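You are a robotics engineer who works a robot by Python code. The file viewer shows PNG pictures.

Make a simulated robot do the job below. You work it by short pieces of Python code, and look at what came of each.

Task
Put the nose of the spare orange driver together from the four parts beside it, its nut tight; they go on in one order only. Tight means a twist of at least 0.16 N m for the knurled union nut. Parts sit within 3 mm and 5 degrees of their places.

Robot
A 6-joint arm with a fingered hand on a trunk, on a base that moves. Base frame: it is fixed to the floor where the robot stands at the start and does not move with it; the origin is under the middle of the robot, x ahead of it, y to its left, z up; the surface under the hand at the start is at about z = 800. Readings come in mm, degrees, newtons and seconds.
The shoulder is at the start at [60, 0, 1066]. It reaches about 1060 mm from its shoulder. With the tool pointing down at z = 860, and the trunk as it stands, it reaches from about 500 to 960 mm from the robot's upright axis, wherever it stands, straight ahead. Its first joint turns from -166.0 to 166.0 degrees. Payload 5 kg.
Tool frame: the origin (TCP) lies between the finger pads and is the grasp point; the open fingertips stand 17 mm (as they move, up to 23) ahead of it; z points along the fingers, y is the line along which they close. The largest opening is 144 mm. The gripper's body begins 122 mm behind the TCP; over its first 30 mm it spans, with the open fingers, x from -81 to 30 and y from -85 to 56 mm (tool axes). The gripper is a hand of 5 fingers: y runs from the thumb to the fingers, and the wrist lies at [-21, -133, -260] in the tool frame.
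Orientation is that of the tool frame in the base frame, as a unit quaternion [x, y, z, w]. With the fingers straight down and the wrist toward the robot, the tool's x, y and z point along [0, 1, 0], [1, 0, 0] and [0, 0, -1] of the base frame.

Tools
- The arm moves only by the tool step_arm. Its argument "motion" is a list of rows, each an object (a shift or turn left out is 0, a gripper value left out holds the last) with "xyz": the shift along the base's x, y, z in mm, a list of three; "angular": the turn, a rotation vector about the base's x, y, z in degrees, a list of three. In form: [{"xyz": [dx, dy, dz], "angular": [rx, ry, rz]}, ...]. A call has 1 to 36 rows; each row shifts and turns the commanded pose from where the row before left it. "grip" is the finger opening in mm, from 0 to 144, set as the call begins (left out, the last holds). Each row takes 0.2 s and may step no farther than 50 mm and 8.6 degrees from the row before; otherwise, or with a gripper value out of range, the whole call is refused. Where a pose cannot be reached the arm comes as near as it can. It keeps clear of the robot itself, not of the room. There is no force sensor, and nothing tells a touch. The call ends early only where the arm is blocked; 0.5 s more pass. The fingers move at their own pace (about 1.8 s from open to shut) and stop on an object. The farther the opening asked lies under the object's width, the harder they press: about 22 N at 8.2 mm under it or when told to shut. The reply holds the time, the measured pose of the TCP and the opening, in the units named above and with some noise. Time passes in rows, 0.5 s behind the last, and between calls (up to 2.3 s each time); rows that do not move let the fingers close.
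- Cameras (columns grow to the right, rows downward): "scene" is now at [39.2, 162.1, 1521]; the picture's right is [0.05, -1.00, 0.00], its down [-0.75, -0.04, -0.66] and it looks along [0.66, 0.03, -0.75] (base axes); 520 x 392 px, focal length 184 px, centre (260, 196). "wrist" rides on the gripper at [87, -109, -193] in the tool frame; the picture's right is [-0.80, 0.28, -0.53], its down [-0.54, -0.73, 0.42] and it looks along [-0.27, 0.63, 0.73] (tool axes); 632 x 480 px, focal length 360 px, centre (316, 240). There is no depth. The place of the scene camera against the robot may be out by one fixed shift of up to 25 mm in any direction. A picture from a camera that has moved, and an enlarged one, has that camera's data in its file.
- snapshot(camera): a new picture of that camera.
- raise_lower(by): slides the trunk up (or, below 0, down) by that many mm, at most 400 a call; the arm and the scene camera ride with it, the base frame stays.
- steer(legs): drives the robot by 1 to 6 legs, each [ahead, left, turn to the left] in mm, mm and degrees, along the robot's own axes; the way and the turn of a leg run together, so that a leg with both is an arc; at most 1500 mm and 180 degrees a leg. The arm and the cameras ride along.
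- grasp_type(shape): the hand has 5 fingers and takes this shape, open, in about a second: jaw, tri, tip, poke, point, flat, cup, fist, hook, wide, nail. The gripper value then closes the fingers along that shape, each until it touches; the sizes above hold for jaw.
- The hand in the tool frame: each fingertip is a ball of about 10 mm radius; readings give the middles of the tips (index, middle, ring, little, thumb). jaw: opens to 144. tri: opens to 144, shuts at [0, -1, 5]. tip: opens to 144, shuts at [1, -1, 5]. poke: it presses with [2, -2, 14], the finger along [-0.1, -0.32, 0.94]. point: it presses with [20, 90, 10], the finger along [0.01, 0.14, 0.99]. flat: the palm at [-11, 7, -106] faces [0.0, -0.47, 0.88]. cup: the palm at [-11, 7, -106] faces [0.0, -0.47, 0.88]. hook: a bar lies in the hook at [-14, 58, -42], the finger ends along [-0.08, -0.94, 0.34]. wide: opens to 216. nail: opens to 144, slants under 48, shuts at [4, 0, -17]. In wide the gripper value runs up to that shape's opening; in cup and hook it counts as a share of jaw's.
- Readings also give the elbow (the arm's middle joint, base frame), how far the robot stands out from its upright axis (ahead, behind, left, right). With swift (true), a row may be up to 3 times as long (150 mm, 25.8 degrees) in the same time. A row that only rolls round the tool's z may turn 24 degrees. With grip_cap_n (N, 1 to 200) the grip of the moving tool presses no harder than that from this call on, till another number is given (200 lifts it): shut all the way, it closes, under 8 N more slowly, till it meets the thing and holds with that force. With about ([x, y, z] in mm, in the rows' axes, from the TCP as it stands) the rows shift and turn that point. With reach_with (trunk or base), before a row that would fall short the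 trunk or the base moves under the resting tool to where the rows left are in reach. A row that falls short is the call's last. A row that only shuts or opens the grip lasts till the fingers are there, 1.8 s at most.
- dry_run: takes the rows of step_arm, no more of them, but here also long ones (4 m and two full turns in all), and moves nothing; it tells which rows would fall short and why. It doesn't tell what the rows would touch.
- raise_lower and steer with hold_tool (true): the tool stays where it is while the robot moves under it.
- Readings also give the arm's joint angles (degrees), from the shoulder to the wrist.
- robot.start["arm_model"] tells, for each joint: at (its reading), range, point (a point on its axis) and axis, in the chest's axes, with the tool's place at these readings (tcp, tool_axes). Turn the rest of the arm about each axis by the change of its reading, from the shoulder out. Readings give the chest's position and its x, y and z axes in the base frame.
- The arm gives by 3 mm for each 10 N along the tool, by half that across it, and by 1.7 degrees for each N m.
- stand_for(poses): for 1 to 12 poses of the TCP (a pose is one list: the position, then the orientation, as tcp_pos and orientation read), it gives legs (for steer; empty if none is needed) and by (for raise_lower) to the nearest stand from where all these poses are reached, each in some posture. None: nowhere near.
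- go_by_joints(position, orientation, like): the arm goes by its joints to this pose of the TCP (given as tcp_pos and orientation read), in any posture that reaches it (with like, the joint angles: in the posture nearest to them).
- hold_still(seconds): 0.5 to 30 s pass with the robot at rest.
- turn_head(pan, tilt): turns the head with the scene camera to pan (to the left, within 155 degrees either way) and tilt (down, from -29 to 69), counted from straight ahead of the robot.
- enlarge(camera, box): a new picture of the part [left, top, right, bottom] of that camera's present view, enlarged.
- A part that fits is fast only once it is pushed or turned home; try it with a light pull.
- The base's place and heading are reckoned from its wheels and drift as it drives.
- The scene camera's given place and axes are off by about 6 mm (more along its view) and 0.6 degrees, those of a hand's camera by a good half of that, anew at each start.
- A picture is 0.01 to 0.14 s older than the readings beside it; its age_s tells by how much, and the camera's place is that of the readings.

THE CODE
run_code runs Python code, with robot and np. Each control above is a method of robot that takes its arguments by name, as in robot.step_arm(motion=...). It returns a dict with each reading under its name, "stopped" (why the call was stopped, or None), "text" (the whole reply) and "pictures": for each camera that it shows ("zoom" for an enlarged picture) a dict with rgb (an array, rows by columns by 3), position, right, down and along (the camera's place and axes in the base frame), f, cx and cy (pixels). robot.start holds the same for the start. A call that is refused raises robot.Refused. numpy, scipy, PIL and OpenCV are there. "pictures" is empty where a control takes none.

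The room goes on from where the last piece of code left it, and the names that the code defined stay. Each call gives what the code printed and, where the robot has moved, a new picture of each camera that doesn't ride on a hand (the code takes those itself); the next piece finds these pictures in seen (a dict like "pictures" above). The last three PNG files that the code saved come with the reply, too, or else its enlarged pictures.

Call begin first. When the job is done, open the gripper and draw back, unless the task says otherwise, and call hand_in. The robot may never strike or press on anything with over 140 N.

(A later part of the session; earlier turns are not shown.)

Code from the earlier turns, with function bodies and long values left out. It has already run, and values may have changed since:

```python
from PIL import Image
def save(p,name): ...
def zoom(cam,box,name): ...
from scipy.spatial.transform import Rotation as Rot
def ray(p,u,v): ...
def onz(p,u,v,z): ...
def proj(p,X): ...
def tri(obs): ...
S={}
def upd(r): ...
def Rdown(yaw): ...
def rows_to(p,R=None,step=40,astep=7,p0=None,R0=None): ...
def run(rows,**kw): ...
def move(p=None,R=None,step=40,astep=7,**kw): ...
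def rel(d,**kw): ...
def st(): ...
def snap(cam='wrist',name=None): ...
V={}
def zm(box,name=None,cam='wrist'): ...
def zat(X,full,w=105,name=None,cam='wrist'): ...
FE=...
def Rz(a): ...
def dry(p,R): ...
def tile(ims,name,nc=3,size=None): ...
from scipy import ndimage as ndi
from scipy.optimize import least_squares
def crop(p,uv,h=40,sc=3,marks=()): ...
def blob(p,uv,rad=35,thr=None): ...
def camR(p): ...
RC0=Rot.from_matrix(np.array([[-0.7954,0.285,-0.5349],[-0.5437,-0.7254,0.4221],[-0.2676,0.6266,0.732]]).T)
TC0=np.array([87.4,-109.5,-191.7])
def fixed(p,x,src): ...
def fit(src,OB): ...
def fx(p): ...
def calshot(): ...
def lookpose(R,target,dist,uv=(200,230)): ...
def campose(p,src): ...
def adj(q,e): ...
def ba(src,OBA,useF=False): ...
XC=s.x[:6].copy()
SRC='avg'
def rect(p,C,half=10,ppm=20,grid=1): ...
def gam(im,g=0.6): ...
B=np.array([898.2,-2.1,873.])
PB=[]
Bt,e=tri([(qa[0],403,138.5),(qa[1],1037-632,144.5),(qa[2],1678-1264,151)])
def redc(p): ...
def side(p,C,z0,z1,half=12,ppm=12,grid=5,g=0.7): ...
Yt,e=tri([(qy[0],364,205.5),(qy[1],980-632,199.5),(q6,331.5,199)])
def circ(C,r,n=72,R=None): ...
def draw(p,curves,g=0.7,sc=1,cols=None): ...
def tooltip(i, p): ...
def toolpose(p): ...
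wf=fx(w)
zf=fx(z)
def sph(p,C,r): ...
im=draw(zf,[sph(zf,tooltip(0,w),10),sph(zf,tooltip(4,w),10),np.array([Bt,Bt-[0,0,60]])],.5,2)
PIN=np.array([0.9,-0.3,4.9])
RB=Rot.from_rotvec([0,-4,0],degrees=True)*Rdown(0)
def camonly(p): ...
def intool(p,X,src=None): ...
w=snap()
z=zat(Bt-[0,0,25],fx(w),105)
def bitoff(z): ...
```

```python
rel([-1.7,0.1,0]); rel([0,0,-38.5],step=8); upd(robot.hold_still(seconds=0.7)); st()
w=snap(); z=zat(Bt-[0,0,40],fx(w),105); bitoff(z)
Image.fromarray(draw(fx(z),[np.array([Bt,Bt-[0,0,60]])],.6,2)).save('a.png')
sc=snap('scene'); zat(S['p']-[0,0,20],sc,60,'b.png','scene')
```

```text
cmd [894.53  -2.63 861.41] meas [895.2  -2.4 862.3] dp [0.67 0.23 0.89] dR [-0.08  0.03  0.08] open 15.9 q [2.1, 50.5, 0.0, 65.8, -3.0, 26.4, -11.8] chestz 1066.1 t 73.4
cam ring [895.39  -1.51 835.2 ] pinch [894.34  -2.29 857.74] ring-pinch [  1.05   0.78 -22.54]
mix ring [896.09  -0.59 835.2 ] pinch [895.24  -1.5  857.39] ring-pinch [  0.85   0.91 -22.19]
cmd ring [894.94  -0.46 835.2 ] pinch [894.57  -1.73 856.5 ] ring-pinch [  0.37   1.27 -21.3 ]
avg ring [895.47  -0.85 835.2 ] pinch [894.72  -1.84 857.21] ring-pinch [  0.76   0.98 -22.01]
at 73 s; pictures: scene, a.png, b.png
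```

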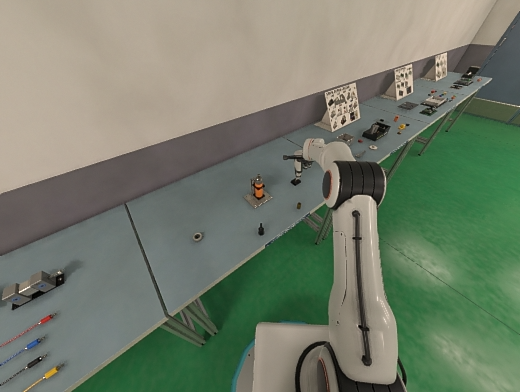

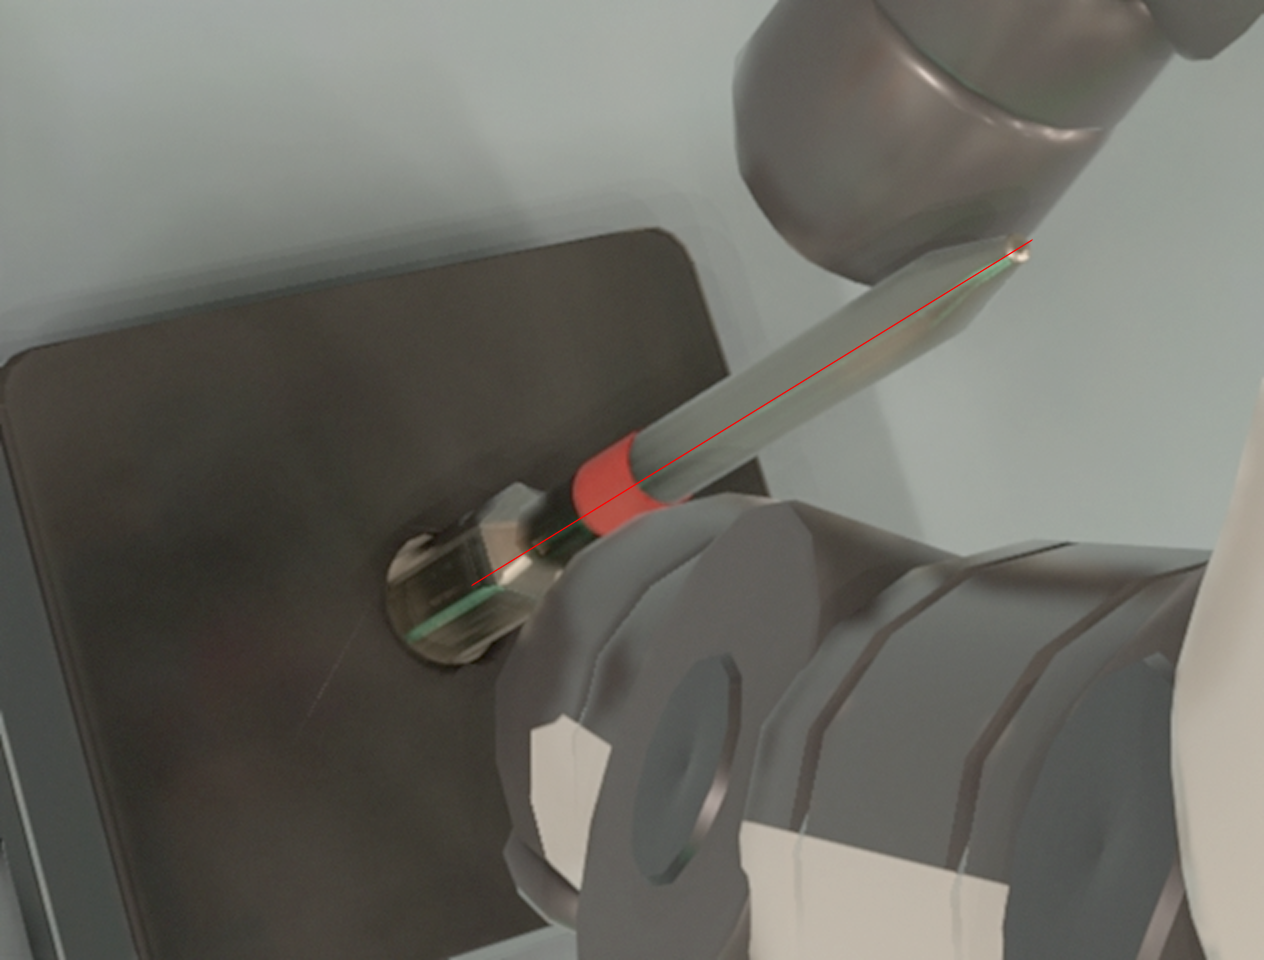

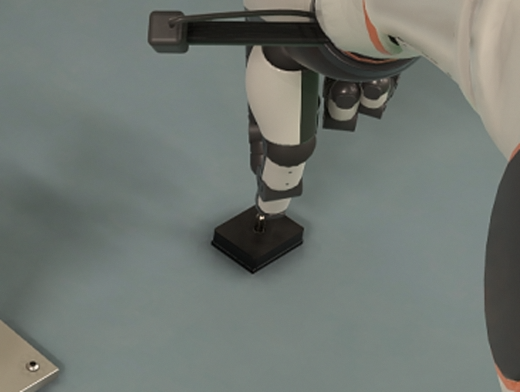

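```python
def tipfind(q,guess,rad=22):
    a=q['rgb'].astype(float); u,v=map(int,guess); s=a[v-rad:v+rad,u-rad:u+rad]
    m=(s[...,0]-s[...,2]); m=np.clip(m-0.55*m.max(),0,None); y,x=ndi.center_of_mass(m); return np.array([u-rad+x+.5,v-rad+y+.5])
def bitoff(z,show=True):
    q=fx(z); uv=tipfind(q,proj(q,Bt),25); X=onz(q,*uv,876.2); Xr=onz(q,*redc(q),834.9); o,Rt=toolpose(z); pin=o+Rt.apply(PIN)
    print('uv',uv,'tip-pinch',X-pin,'ring-pinch',Xr-pin,'tip',X); return X-pin
d=bitoff(z)
for i in range(2):
    rel([d[0],d[1],0]); upd(robot.hold_still(seconds=0.5)); st()
    w=snap(); z=zat(Bt-[0,0,40],fx(w),105); d=bitoff(z)
Image.fromarray(draw(fx(z),[np.array([Bt,Bt-[0,0,60]])],.6,2)).save('a.png')
```

```text
uv [509.68 127.74] tip-pinch [ 0.32  0.47 18.99] ring-pinch [  0.93   0.87 -22.31] tip [895.03  -1.37 876.2 ]
cmd [894.85  -2.16 861.41] meas [895.2  -2.1 862.2] dp [0.35 0.06 0.79] dR [-0.08  0.03  0.08] open 15.9 q [2.1, 50.5, 0.0, 65.8, -3.0, 26.4, -11.8] chestz 1066.1 t 74.2
uv [506.81 125.04] tip-pinch [ 0.34  0.23 19.09] ring-pinch [  1.02   0.67 -22.21] tip [895.15  -1.29 876.2 ]
cmd [895.18  -1.93 861.41] meas [895.2  -2.1 862.2] dp [ 0.02 -0.17  0.79] dR [-0.08  0.03  0.08] open 15.9 q [2.1, 50.5, 0.0, 65.8, -3.0, 26.4, -11.8] chestz 1066.1 t 75.0
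uv [506.32 122.39] tip-pinch [ 0.37  0.2  19.06] ring-pinch [  1.03   0.72 -22.24] tip [895.3   -1.24 876.2 ]
at 75 s; pictures: scene, a.png
```

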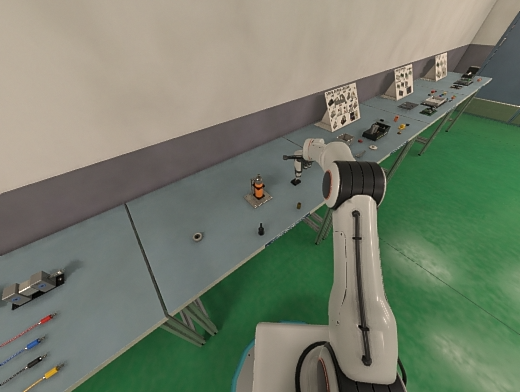

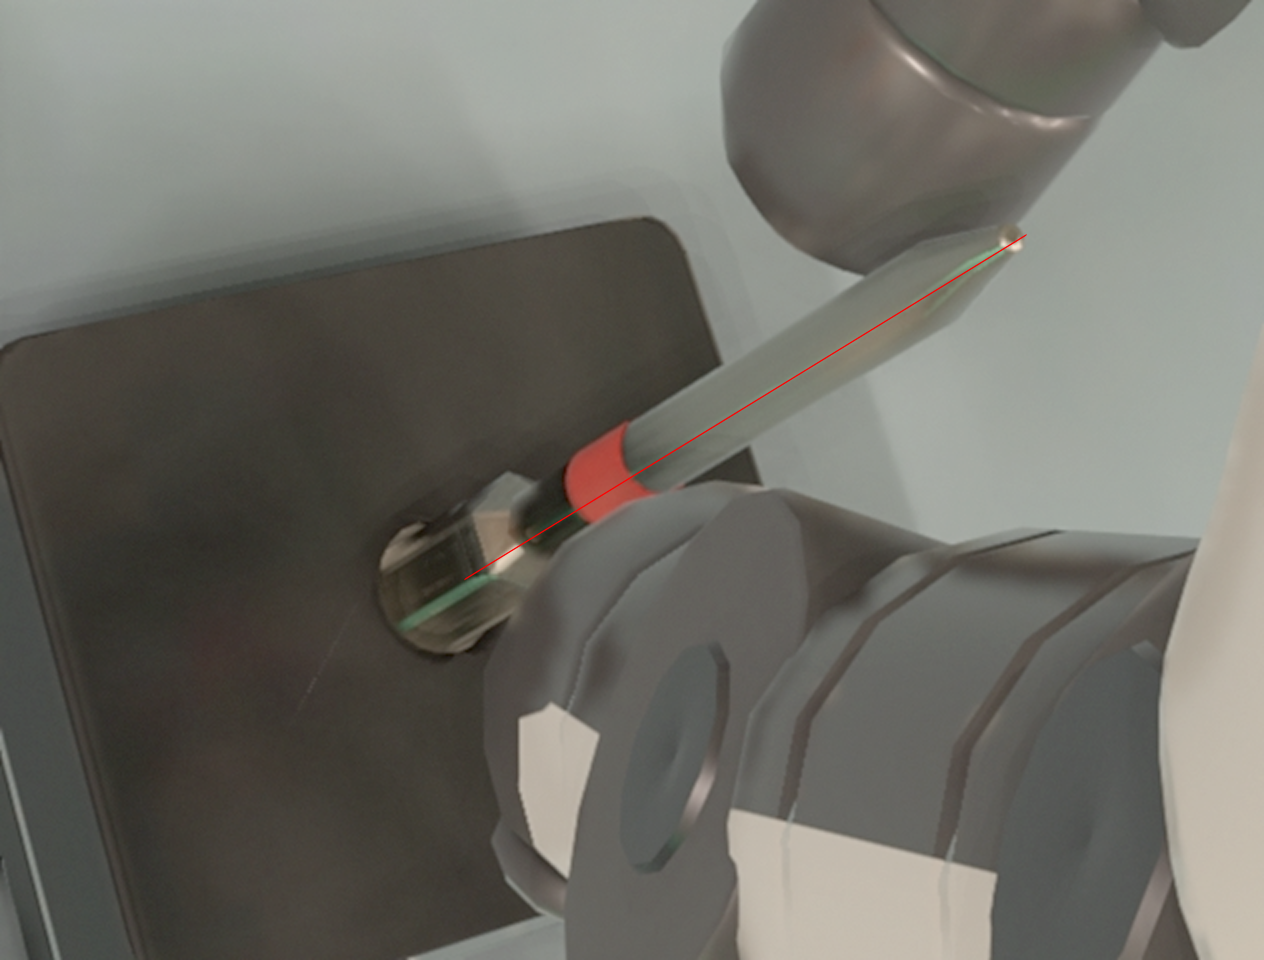

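```python
rel([0.25,0.15,0]); upd(robot.hold_still(seconds=0.5)); st()
BOX=[225,285,330,365]
w=snap(); z0=zm(BOX); d=bitoff(z0)
r=run([{}]*10,grip=0,grip_cap_n=6); print(r['opening'],r['fingertips'][0],r['fingertips'][4]); st()
w=snap(); z1_=zm(BOX)
tile([gam(z0['rgb'],.6),gam(z1_['rgb'],.6)],'a.png',2)
```

```text
cmd [895.43  -1.78 861.41] meas [896.2  -3.1 862.4] dp [ 0.77 -1.32  0.99] dR [-0.08  0.03  0.08] open 15.9 q [2.1, 50.6, 0.0, 65.5, -3.1, 26.5, -11.7] chestz 1066.1 t 76.0
uv [548.93 149.66] tip-pinch [-0.56 -0.17 19.07] ring-pinch [  0.33   0.77 -22.23] tip [895.24  -1.67 876.2 ]
0.2 [2.3, 9.1, 5.9] [0.1, -12.1, 4.5]
cmd [895.43  -1.78 861.41] meas [896.2  -3.2 862.3] dp [ 0.77 -1.42  0.89] dR [-0.08  0.03  0.08] open 0.2 q [2.1, 50.6, 0.0, 65.5, -3.1, 26.5, -11.7] chestz 1066.1 t 78.6
at 79 s; pictures: scene, a.png
```

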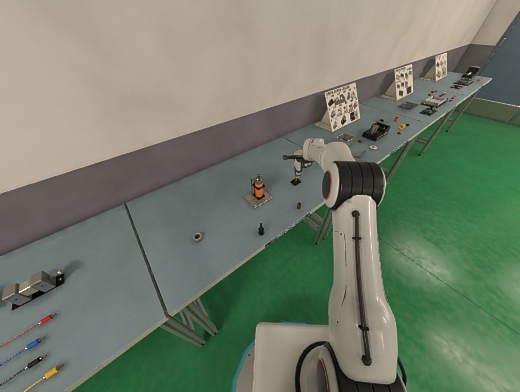

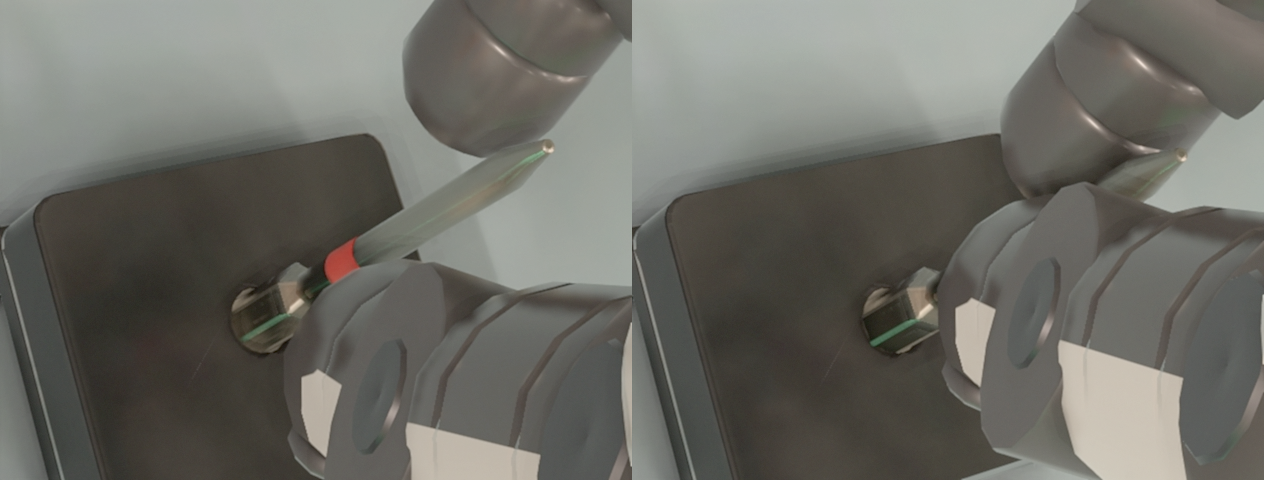

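```python
r=run([{}]*4,grip=0,grip_cap_n=12); print(r['opening'],r['fingertips'][0],r['fingertips'][4])
BOX=[225,285,330,365]
w=snap(); za=zm(BOX)
rel([0,0,6],step=2); w=snap(); zb=zm(BOX); st()
rel([0,0,14],step=3); w=snap(); zc=zm(BOX); st()
r=S['r']; print(r['opening'],r['fingertips'][0],r['fingertips'][4])
tile([gam(x['rgb'],.6) for x in (za,zb,zc)],'a.png',3)
```

```text
0.0 [2.3, 9.1, 5.9] [0.1, -12.1, 4.5]
cmd [895.43  -1.78 867.41] meas [896.2  -2.3 866.7] dp [ 0.77 -0.52 -0.71] dR [-0.08  0.03  0.08] open 0.0 q [2.0, 50.1, 0.0, 65.6, -3.3, 27.0, -11.7] chestz 1066.0 t 80.9
cmd [895.43  -1.78 881.41] meas [895.4  -2.6 883.6] dp [-0.03 -0.82  2.19] dR [-0.08  0.03  0.08] open 0.0 q [2.0, 49.1, 0.0, 65.2, -4.0, 28.6, -11.9] chestz 1066.1 t 82.2
0.0 [2.1, 6.8, 6.0] [-0.6, -9.0, 3.8]
at 82 s; pictures: scene, a.png
```

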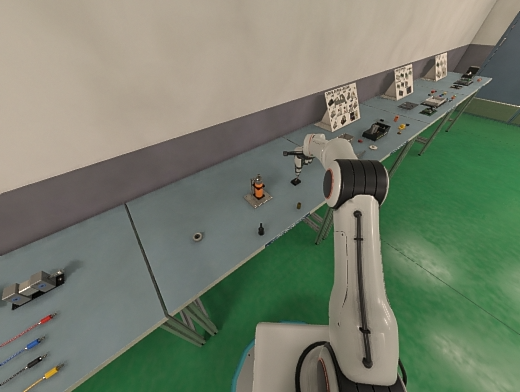

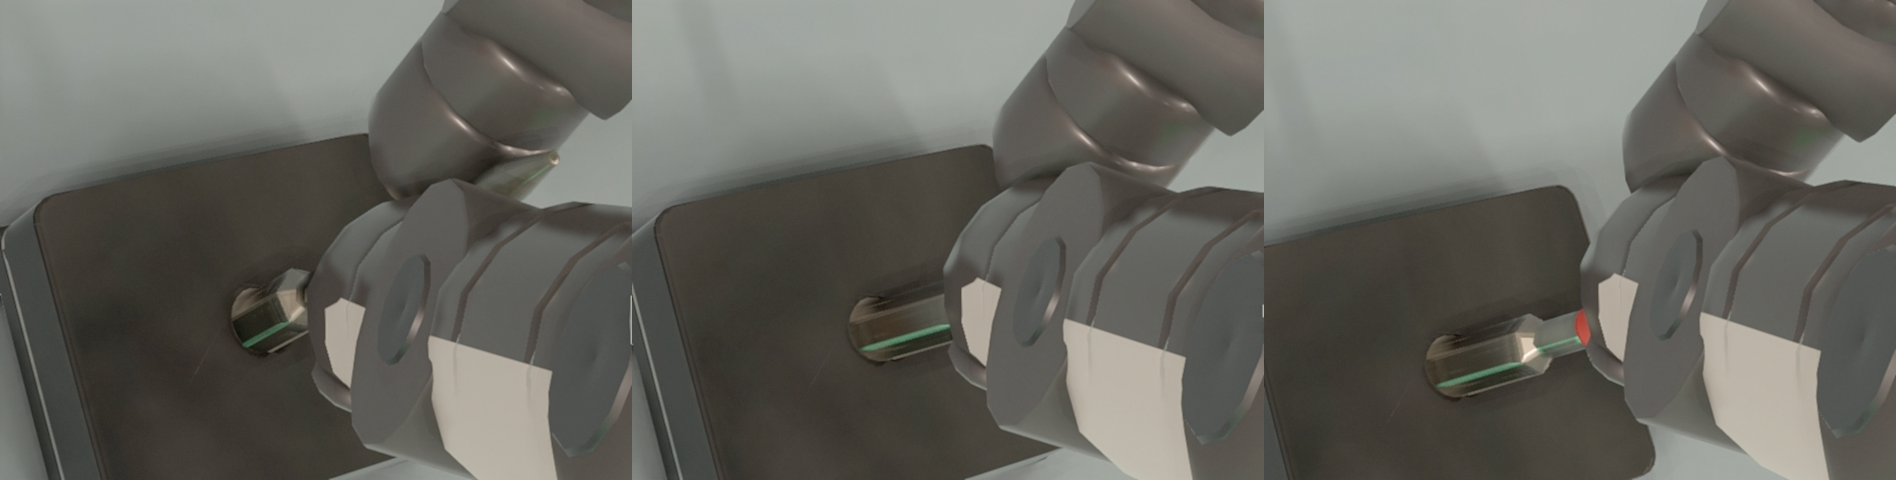

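```python
w=snap(); z=zm([200,270,360,391]); sc=snap('scene'); zs=zat(np.array([896,-2,845.]),sc,50,None,'scene')
Image.fromarray(draw(fx(z),[np.array([Bt,Bt-[0,0,70]])],.6,2)).save('a.png')
Image.fromarray(draw(zs,[],.6,2)).save('b.png')
```

```text
at 82 s; pictures: a.png, b.png
```

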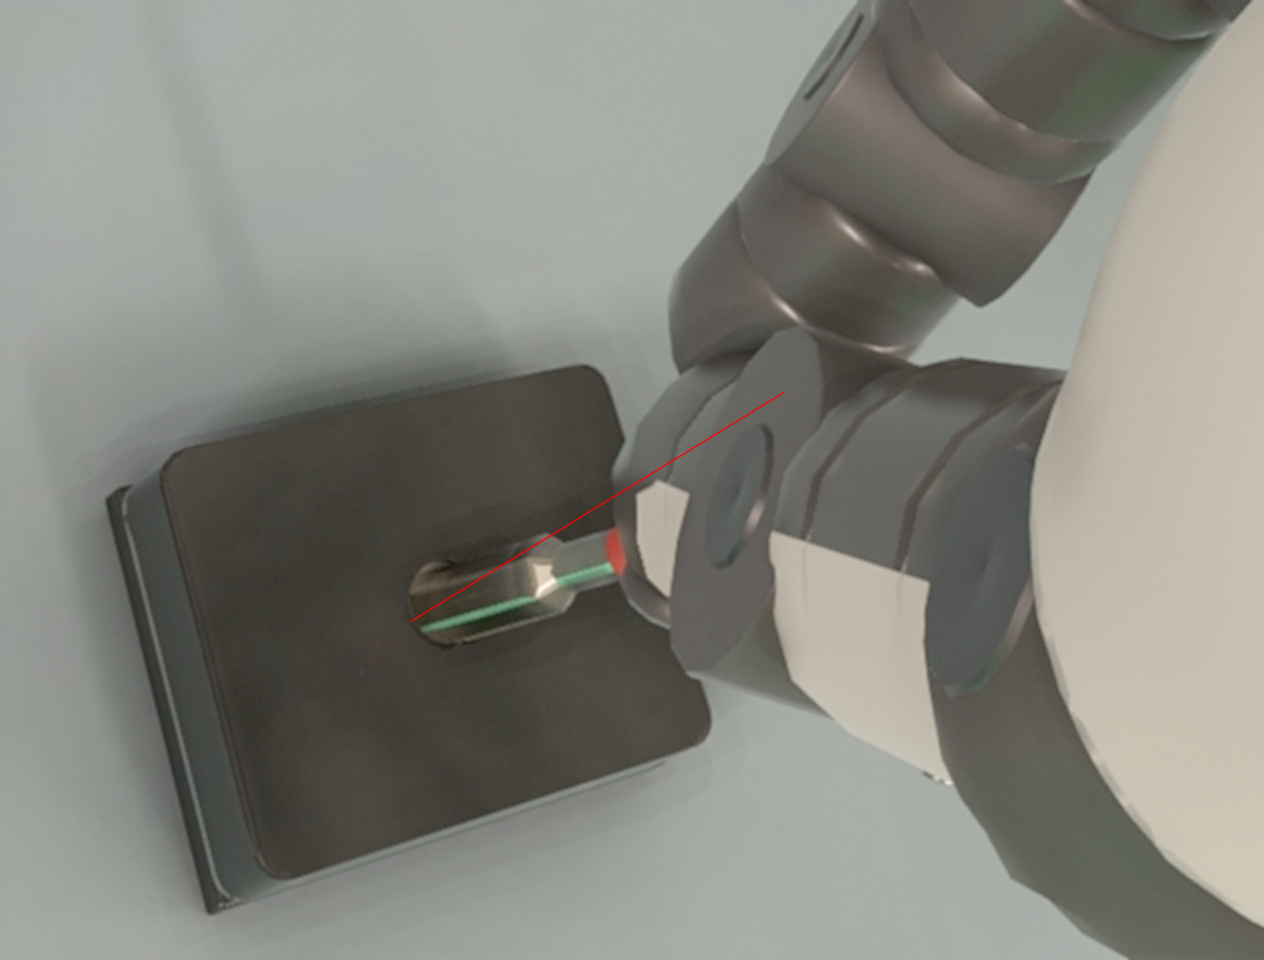

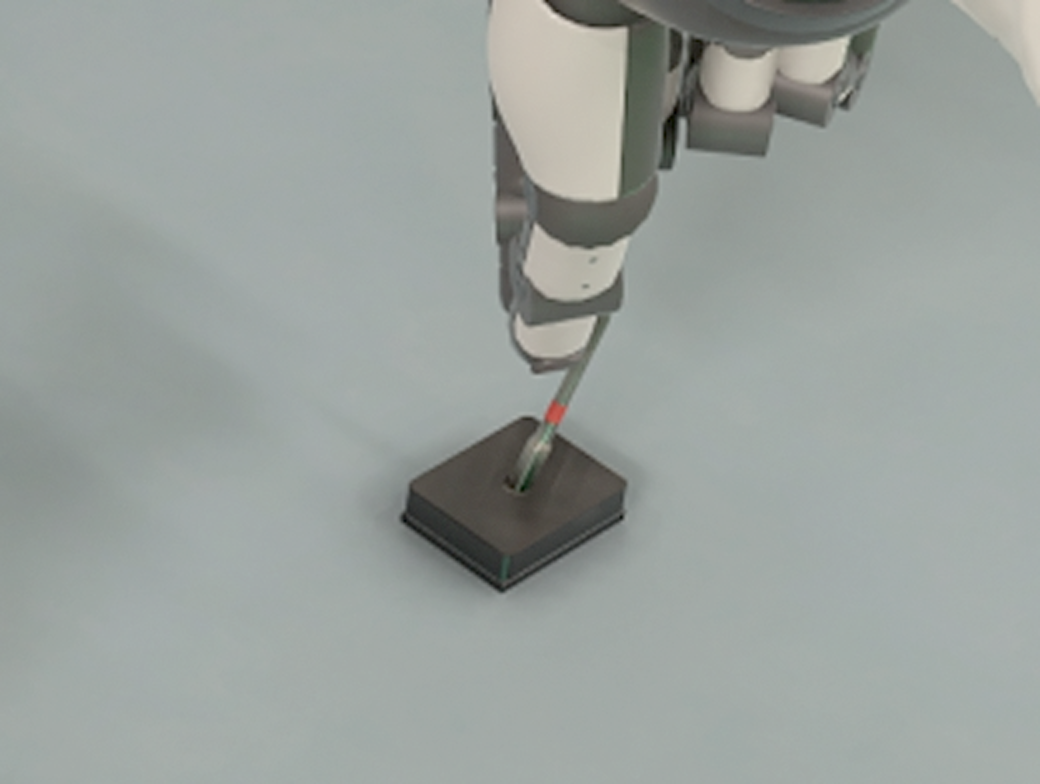

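```python
s1=V['s1']
obs=[(FE['sock'],(187,64.5)),(FE['sA'],(107,209)),(FE['sB'],(164,261.5)),(FE['sC'],(255,207.5)),(Bt,(436,50)),(Yt,(451,252.5)),(np.array([Bt[0],Bt[1],837]),(431,85.5))]
def sadj(p,x): return adj(p,x)
sx=least_squares(lambda x:np.r_[np.concatenate([proj(adj(s1,x),X)-uv for X,uv in obs])/0.7,x[:3]/15,x[3:]/.5],np.zeros(6))
print(sx.x,sx.fun[:14]*.7); XS=sx.x
zsf=adj(zs,XS); zf=fx(z)
H=np.array([Bt[0],Bt[1],814.]); print('hole in scene',proj(zsf,H)*2,'hole in wrist',proj(zf,H)*2)
def plane(p,a,b):
    o,d1=ray(p,*a);o,d2=ray(p,*b); n=np.cross(d1,d2); return o,n/np.linalg.norm(n)
o1,n1=plane(zf,(455/2,597/2),(615/2,551/2)); o2,n2=plane(zsf,(522/2,479/2),(603/2,320/2))
ax=np.cross(n1,n2); ax/=np.linalg.norm(ax); ax*=np.sign(ax[2]); print('axis',ax,np.degrees(np.arccos(ax[2])))
for zz in (814,830,845,860,880):
    A=np.array([n1[:2],n2[:2]]); b=np.array([n1@o1-n1[2]*zz,n2@o2-n2[2]*zz]); print(zz,np.linalg.solve(A,b))
o,d=ray(zsf,556/2,412/2); t=(n1@(o1-o))/(n1@d); print('ring',o+t*d)
print('tips',tooltip(0,w),tooltip(4,w))
```

```text
[ 18.86   4.02 -12.64   0.73  -0.18  -0.77] [-0.46  0.12 -0.23 -0.95  0.29  0.29  0.66 -0.12  0.24  0.31  0.01  0.2  -0.49  0.13]
hole in scene [515.29 486.57] hole in wrist [445.8 600.1]
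axis [ 0.08 -0.28  0.96] 17.057599207339095
814 [897.46  -3.09]
830 [898.77  -7.82]
845 [900.   -12.25]
860 [901.23 -16.69]
880 [902.87 -22.6 ]
ring [899.41 -10.26 838.45]
tips [902.43   0.01 877.55] [886.52  -2.69 878.64]
at 82 s; pictures: none, as the robot has not moved
```

```python
rel([0,0,45],step=8); upd(robot.hold_still(seconds=0.5))
w=snap(); z=zat(np.array([899,-10,840.]),fx(w),120); sc=snap('scene'); zs=zat(np.array([896,-2,845.]),sc,50,None,'scene')
Image.fromarray(draw(fx(z),[np.array([Bt,Bt-[0,0,70]])],.6,1)).save('a.png')
Image.fromarray(draw(zs,[],.6,1)).save('b.png')
L1=(z,zs)
rel([0,0,40])
upd(robot.grasp_type(shape='tri'))
ims=[]
for g in (30,15,8,4,0):
    r=run([{}]*8,grip=g,grip_cap_n=6); print(g,r['opening'],r['fingertips'])
    if g in(15,4,0): w=snap(); ims.append(gam(zm([230,240,410,376])['rgb'],.55))
tile(ims,'c.png',3)
```

```text
30 29.1 [[12.8, 25.7, 6.8], [-12.3, 25.7, 6.1], [-35.1, -9.6, -77.9], [-52.7, -11.5, -88.1], [-0.6, -26.1, 3.8]]
15 14.1 [[12.1, 18.2, 6.0], [-11.7, 17.9, 5.8], [-36.1, -10.9, -79.3], [-52.7, -11.5, -88.1], [0.8, -18.9, 3.0]]
8 7.9 [[12.7, 13.1, 5.7], [-11.8, 14.6, 6.2], [-35.2, -10.5, -78.0], [-50.4, -12.7, -87.8], [-0.7, -15.2, 4.1]]
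4 2.4 [[12.6, 12.5, 6.4], [-11.9, 10.8, 5.1], [-34.8, -9.6, -78.6], [-50.4, -12.7, -87.8], [-0.4, -13.9, 5.3]]
0 0.0 [[12.0, 6.4, 3.9], [-12.5, 7.3, 5.4], [-35.2, -6.1, -92.8], [-51.5, -8.8, -99.9], [1.0, -6.6, 3.9]]
at 98 s; pictures: scene, a.png, b.png, c.png
```

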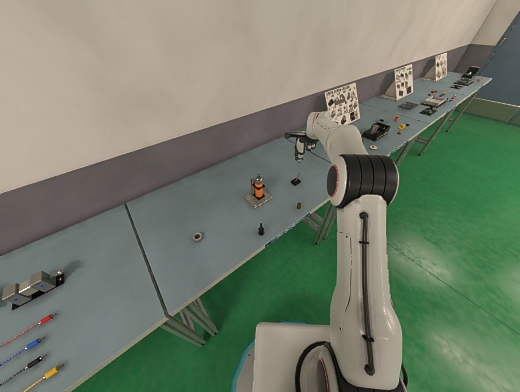

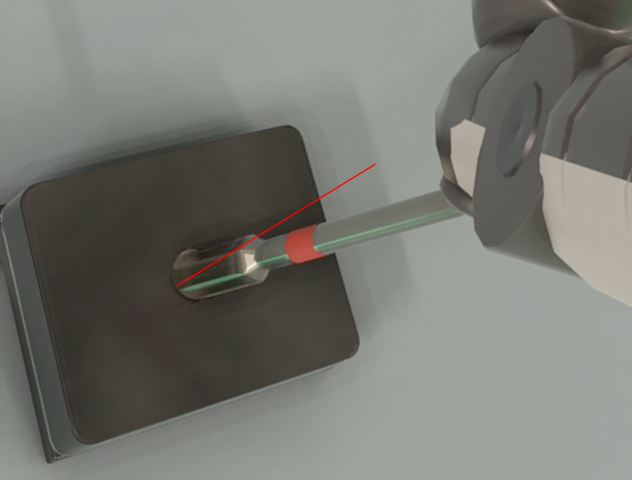

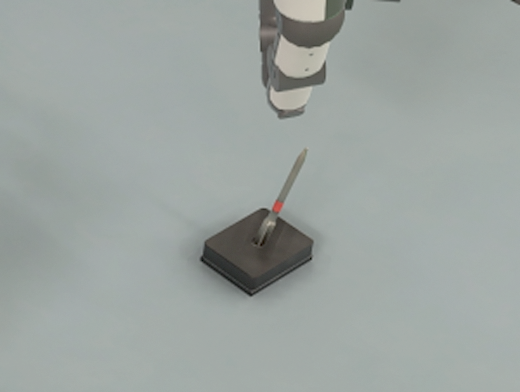

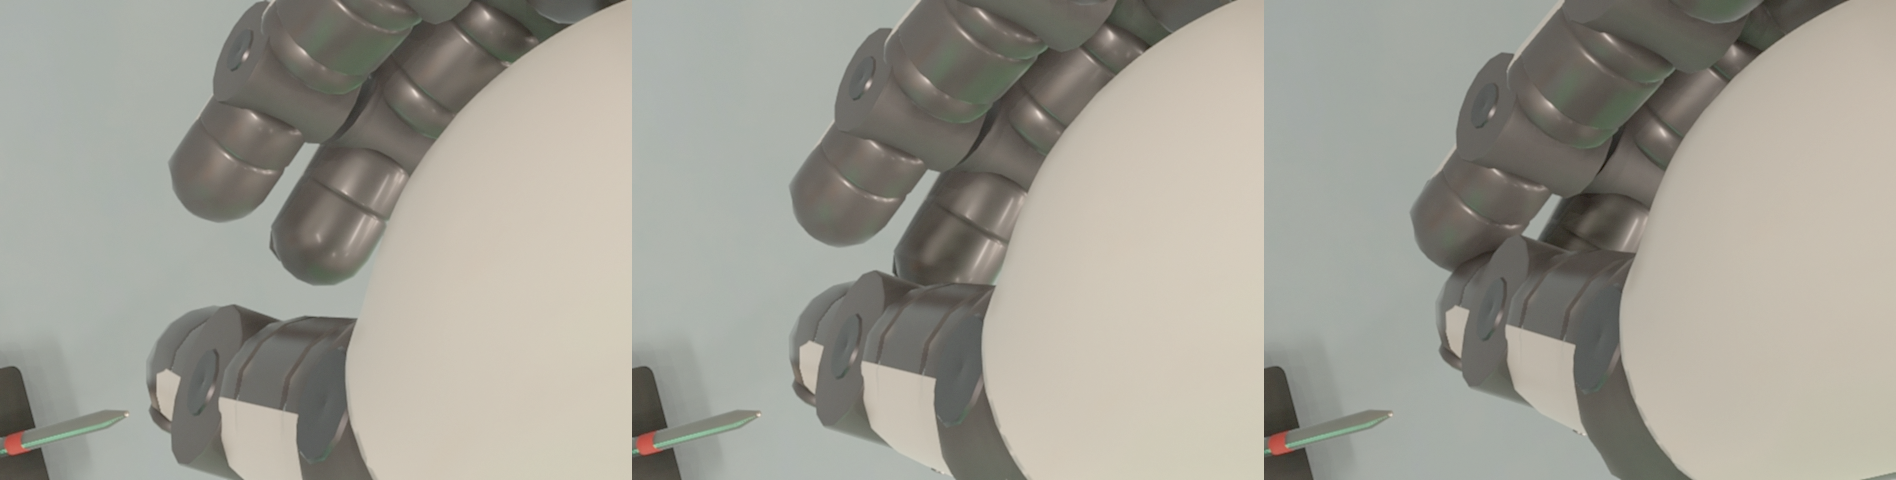

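```python
run([{}]*2,grip=30)
upd(robot.grasp_type(shape='nail'))
ims=[]
for g in (30,15,8,4,0):
    r=run([{}]*8,grip=g,grip_cap_n=6); print(g,r['opening'],r['fingertips'][0],r['fingertips'][4])
    if g in(15,4,0): w=snap(); ims.append(gam(zm([250,240,410,361])['rgb'],.55))
tile(ims,'c.png',3)
print(dry([520,100,1130],Rdown(85)))
```

```text
30 30.2 [2.7, 25.7, -15.7] [3.1, -25.8, -17.9]
15 16.2 [4.2, 18.0, -16.0] [3.1, -18.8, -16.5]
8 8.9 [5.2, 14.7, -15.7] [4.3, -14.2, -17.7]
4 4.1 [5.2, 13.1, -14.4] [3.0, -12.4, -17.1]
0 0.0 [5.8, 7.7, -16.4] [3.4, -9.2, -18.7]
every row is in reach
fingertips at the last pose, as now bent (base frame): [[514.0, 108.0, 1147.0], [531.0, 95.0, 1214.0], [555.0, 90.0, 1224.0], [571.0, 87.0, 1231.0], [516.0, 90.0, 1149.0]]
at 113 s; pictures: scene, c.png
```

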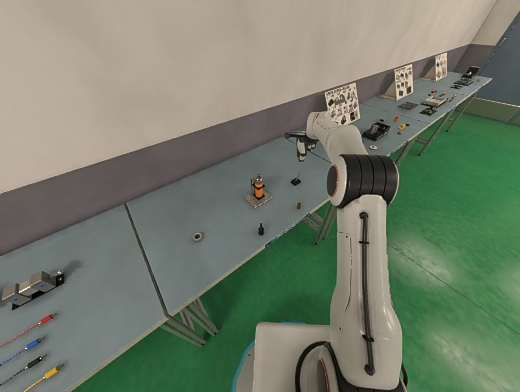

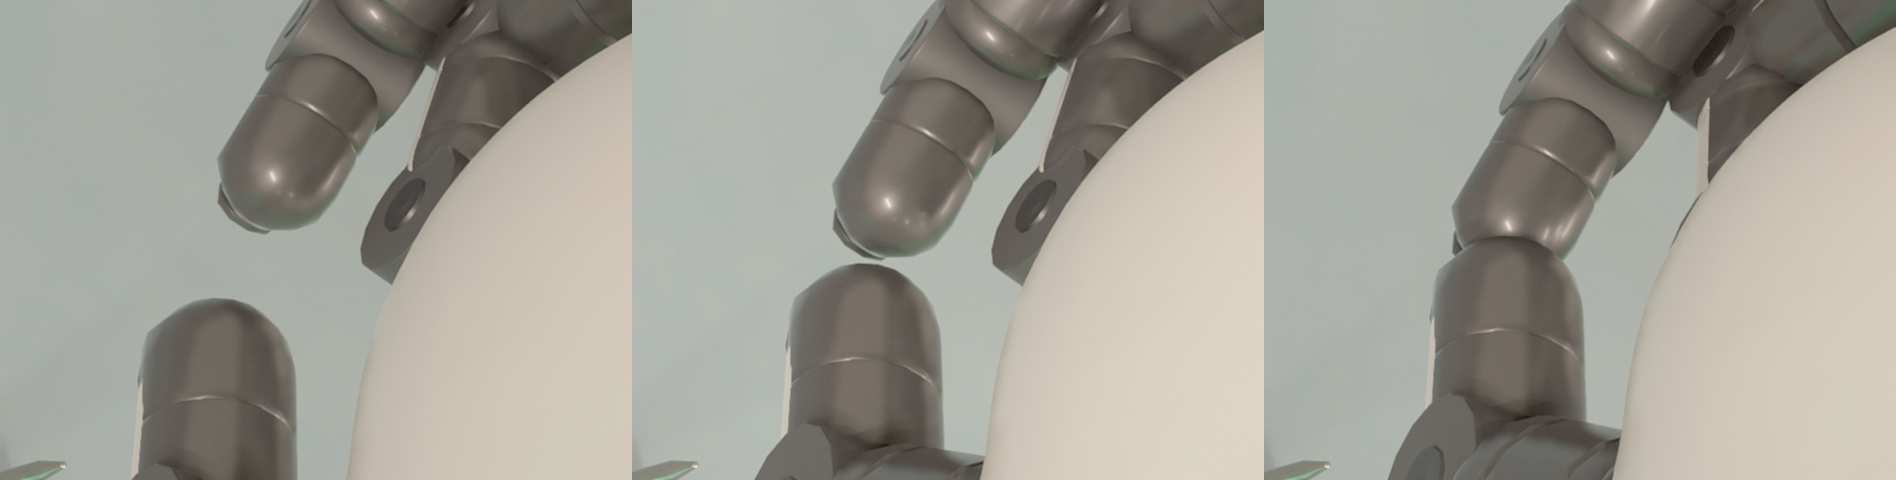

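```python
Rv=Rot.from_rotvec([0,20,0],degrees=True)*Rdown(80)
for p in ([450,160,1250],[480,130,1220],[520,100,1200]):
    print(p,dry(p,Rv)[:250])
```

```text
[450, 160, 1250] every row is in reach
fingertips at the last pose, as now bent (base frame): [[451.0, 168.0, 1267.0], [489.0, 154.0, 1325.0], [514.0, 147.0, 1326.0], [531.0, 142.0, 1328.0], [452.0, 151.0, 1269.0]]
[480, 130, 1220] every row is in reach
fingertips at the last pose, as now bent (base frame): [[481.0, 138.0, 1237.0], [519.0, 124.0, 1295.0], [544.0, 117.0, 1296.0], [561.0, 112.0, 1298.0], [482.0, 121.0, 1239.0]]
[520, 100, 1200] every row is in reach
fingertips at the last pose, as now bent (base frame): [[521.0, 108.0, 1217.0], [559.0, 94.0, 1275.0], [584.0, 87.0, 1276.0], [601.0, 82.0, 1278.0], [522.0, 91.0, 1219.0]]
at 113 s; pictures: scene
```

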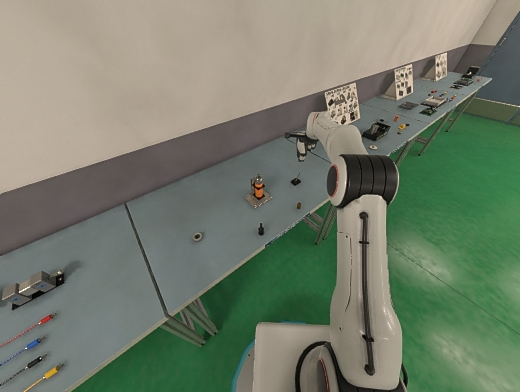

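```python
move([830,0,1080],Rdown(10),grip=4.4); move([450,160,1250],Rv); upd(robot.hold_still(seconds=0.5)); st()
ims=[]
def sview():
    sc=snap('scene'); return gam(zat(S['p']+S['R'].apply([0,0,-25]),adj(sc,XS),70,None,'scene')['rgb'],.55)
ims.append(sview())
for sh in ('tip','jaw'):
    upd(robot.grasp_type(shape=sh)); r=run([{}]*12,grip=4.4); print(r['fingertips']); ims.append(sview())
tile(ims,'a.png',3,(624,470))
```

```text
cmd [ 450.  160. 1250.] meas [ 447.6  156.9 1250.9] dp [-2.4 -3.1  0.9] dR [0.27 0.1  0.05] open 4.0 q [-2.5, 5.1, 0.0, 79.0, -8.6, 129.8, -111.2] chestz 1066.2 t 119.0
[[1.2, 12.1, 6.4], [-11.9, -5.3, -67.2], [-35.8, -10.5, -77.7], [-51.0, -10.8, -87.0], [-0.5, -13.0, 4.2]]
[[9.2, 11.6, 6.3], [-15.6, 12.4, 6.5], [-38.8, 12.0, 1.1], [-59.5, 16.0, -17.1], [0.6, -14.3, 3.9]]
at 131 s; pictures: scene, a.png
```

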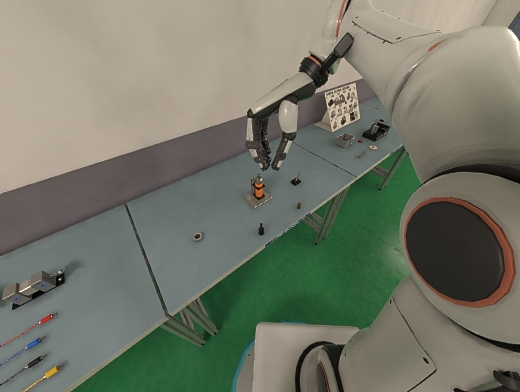

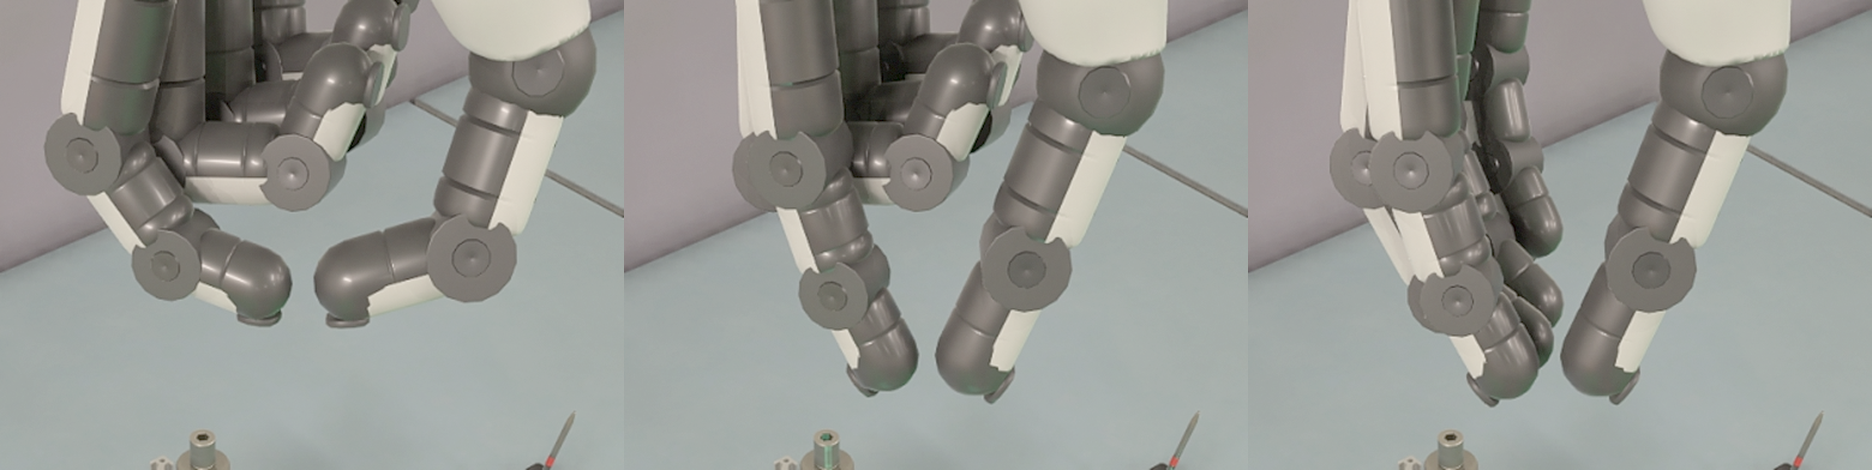

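```python
upd(robot.grasp_type(shape='tip')); run([{}]*3,grip=0)
move([800,-20,1080],Rdown(10)); move([870,-50,940],Rdown(0)); upd(robot.hold_still(seconds=0.5)); st()
w=snap(); z=zat(np.array([899,-10,845.]),fx(w),120); sc=snap('scene'); zs=zat(np.array([896,-8,845.]),adj(sc,XS),50,None,'scene')
Image.fromarray(draw(fx(z),[],.6,2)).save('a.png')
Image.fromarray(draw(zs,[],.6,2)).save('b.png')
```

```text
cmd [870. -50. 940.] meas [869.2 -52.3 942.3] dp [-0.8 -2.3  2.3] dR [ 0.08  0.08 -0.16] open 0.1 q [6.3, 44.3, 0.0, 63.4, -4.2, 41.3, -20.8] chestz 1066.6 t 142.3
at 142 s; pictures: scene, a.png, b.png
```

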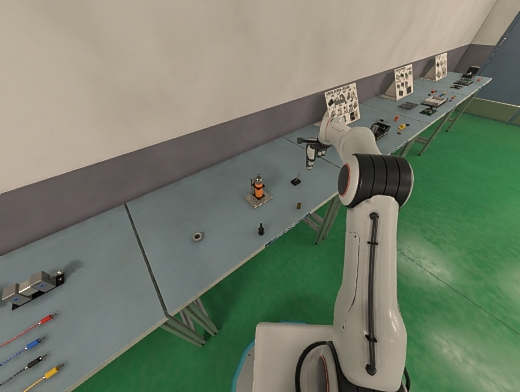

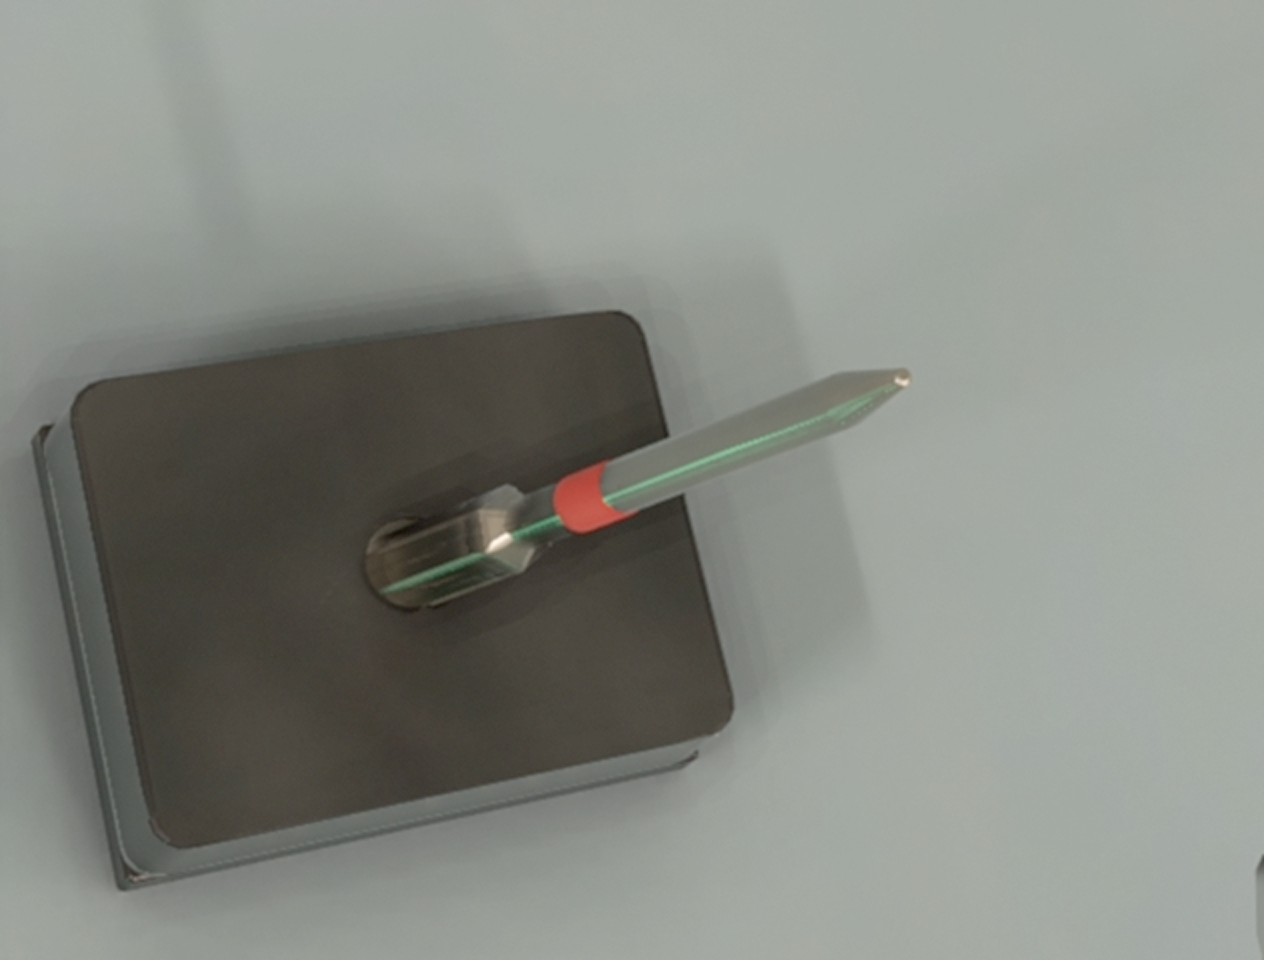

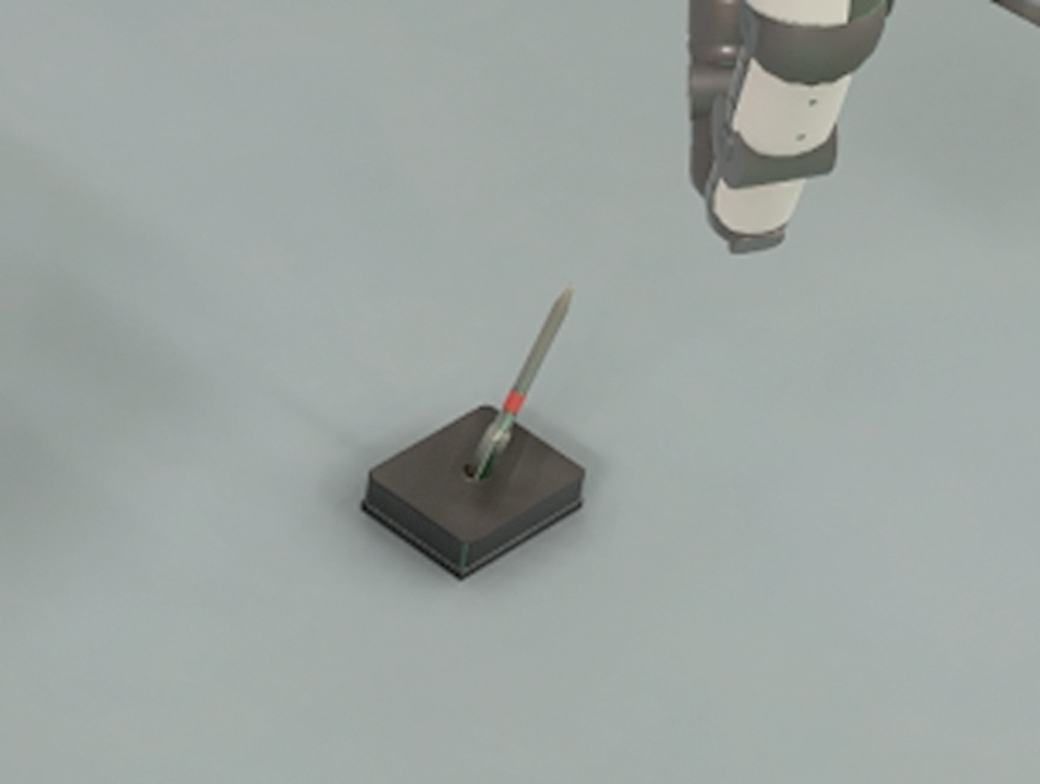

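```python
zf=fx(z); zsf=adj(zs,XS); zl=fx(L1[0])
T,e=tri([(zf,902/2,378/2),(zsf,570/2,289/2)]); Rg,e2=tri([(zf,*redc(zf)),(zsf,*redc(zsf)),(zl,*redc(zl))]); print(T,e,Rg,e2,np.linalg.norm(T-Rg))
ax=(T-H)/np.linalg.norm(T-H); print(ax,np.linalg.norm(T-H))
```

```text
[902.43 -20.38 875.41] [0.49164438542299327, 0.4916443854229183] [897.41  -8.84 839.56] [0.4653095447902331, 1.036613776434518, 0.5979988486391664] 37.99780046087032
[ 0.1  -0.29  0.95] 64.44486443690646
at 142 s; pictures: none, as the robot has not moved
```

```python
move([903,-42,930]); move([903,-42,863],step=15); ims=[]
BOX=[205,250,345,356]
for p in ([901.5,-28,863],[900,-22,863],[898.5,-18,863]):
    move(p,step=2); w=snap(); ims.append(gam(zm(BOX)['rgb'],.6)); st()
tile(ims,'a.png',3)
sc=snap('scene'); zs=zat(np.array([896,-8,845.]),adj(sc,XS),50,'b.png','scene')
```

```text
cmd [901.5 -28.  863. ] meas [900.3 -29.4 864. ] dp [-1.2 -1.4  1. ] dR [ 0.08  0.08 -0.16] open 0.1 q [4.1, 54.6, 0.0, 56.8, -4.8, 36.8, -16.5] chestz 1066.6 t 146.9
cmd [900. -22. 863.] meas [898.8 -23.3 863. ] dp [-1.2 -1.3 -0. ] dR [ 0.08  0.08 -0.16] open 0.1 q [3.6, 54.2, 0.0, 57.4, -5.2, 36.4, -15.6] chestz 1066.7 t 148.0
cmd [898.5 -18.  863. ] meas [898.9 -18.4 862.6] dp [ 0.4 -0.4 -0.4] dR [ 0.08  0.08 -0.16] open 0.1 q [3.3, 53.8, 0.0, 58.2, -5.4, 35.9, -15.0] chestz 1066.6 t 148.8
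at 149 s; pictures: scene, a.png, b.png
```

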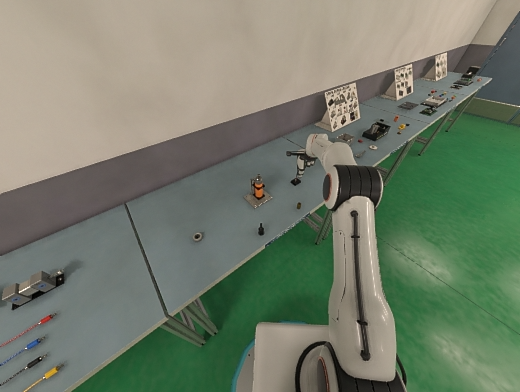

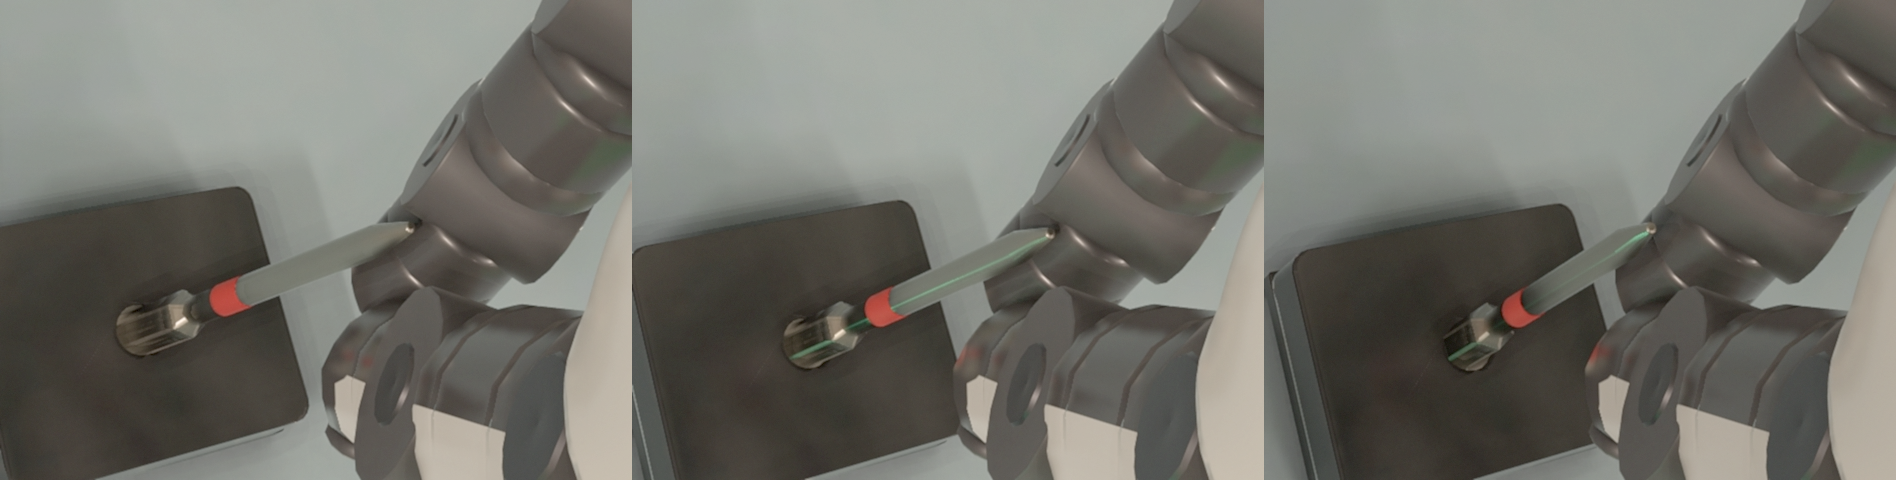

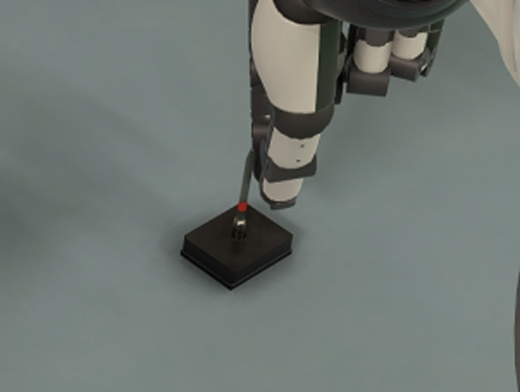

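```python
rel([0,-12,0],step=4); rel([0,0,55],step=15)
BV2=[]
for p,R in (PB[0],PB[2],PB[1]):
    move(p,R); upd(robot.hold_still(seconds=0.7)); w=snap(); wf=fx(w)
    BV2.append(dict(full=w,all=zat([B[0],B[1],835],wf,130),low=zat([B[0],B[1],822],wf,70)))
qa=[fx(b['all']) for b in BV2]; ql=[fx(b['low']) for b in BV2]
tile([b['all']['rgb'] for b in BV2],'a.png',3)
print('ring',tri([(q,*redc(q)) for q in ql]))
tile([gam(rect(q,[Bt[0],Bt[1],826],8,25),.6) for q in ql],'b.png',3)
print('tip',tri([(q,*tipfind(q,proj(q,Bt),30)) for q in qa]))
```

```text
ring (array([896.65,  -1.48, 833.48]), [0.28363865545787426, 0.28099226179091, 0.3149848096830703])
tip (array([896.6 ,  -1.61, 874.86]), [0.22484327965791961, 0.18390971545532778, 0.2830878559376177])
at 160 s; pictures: scene, a.png, b.png
```

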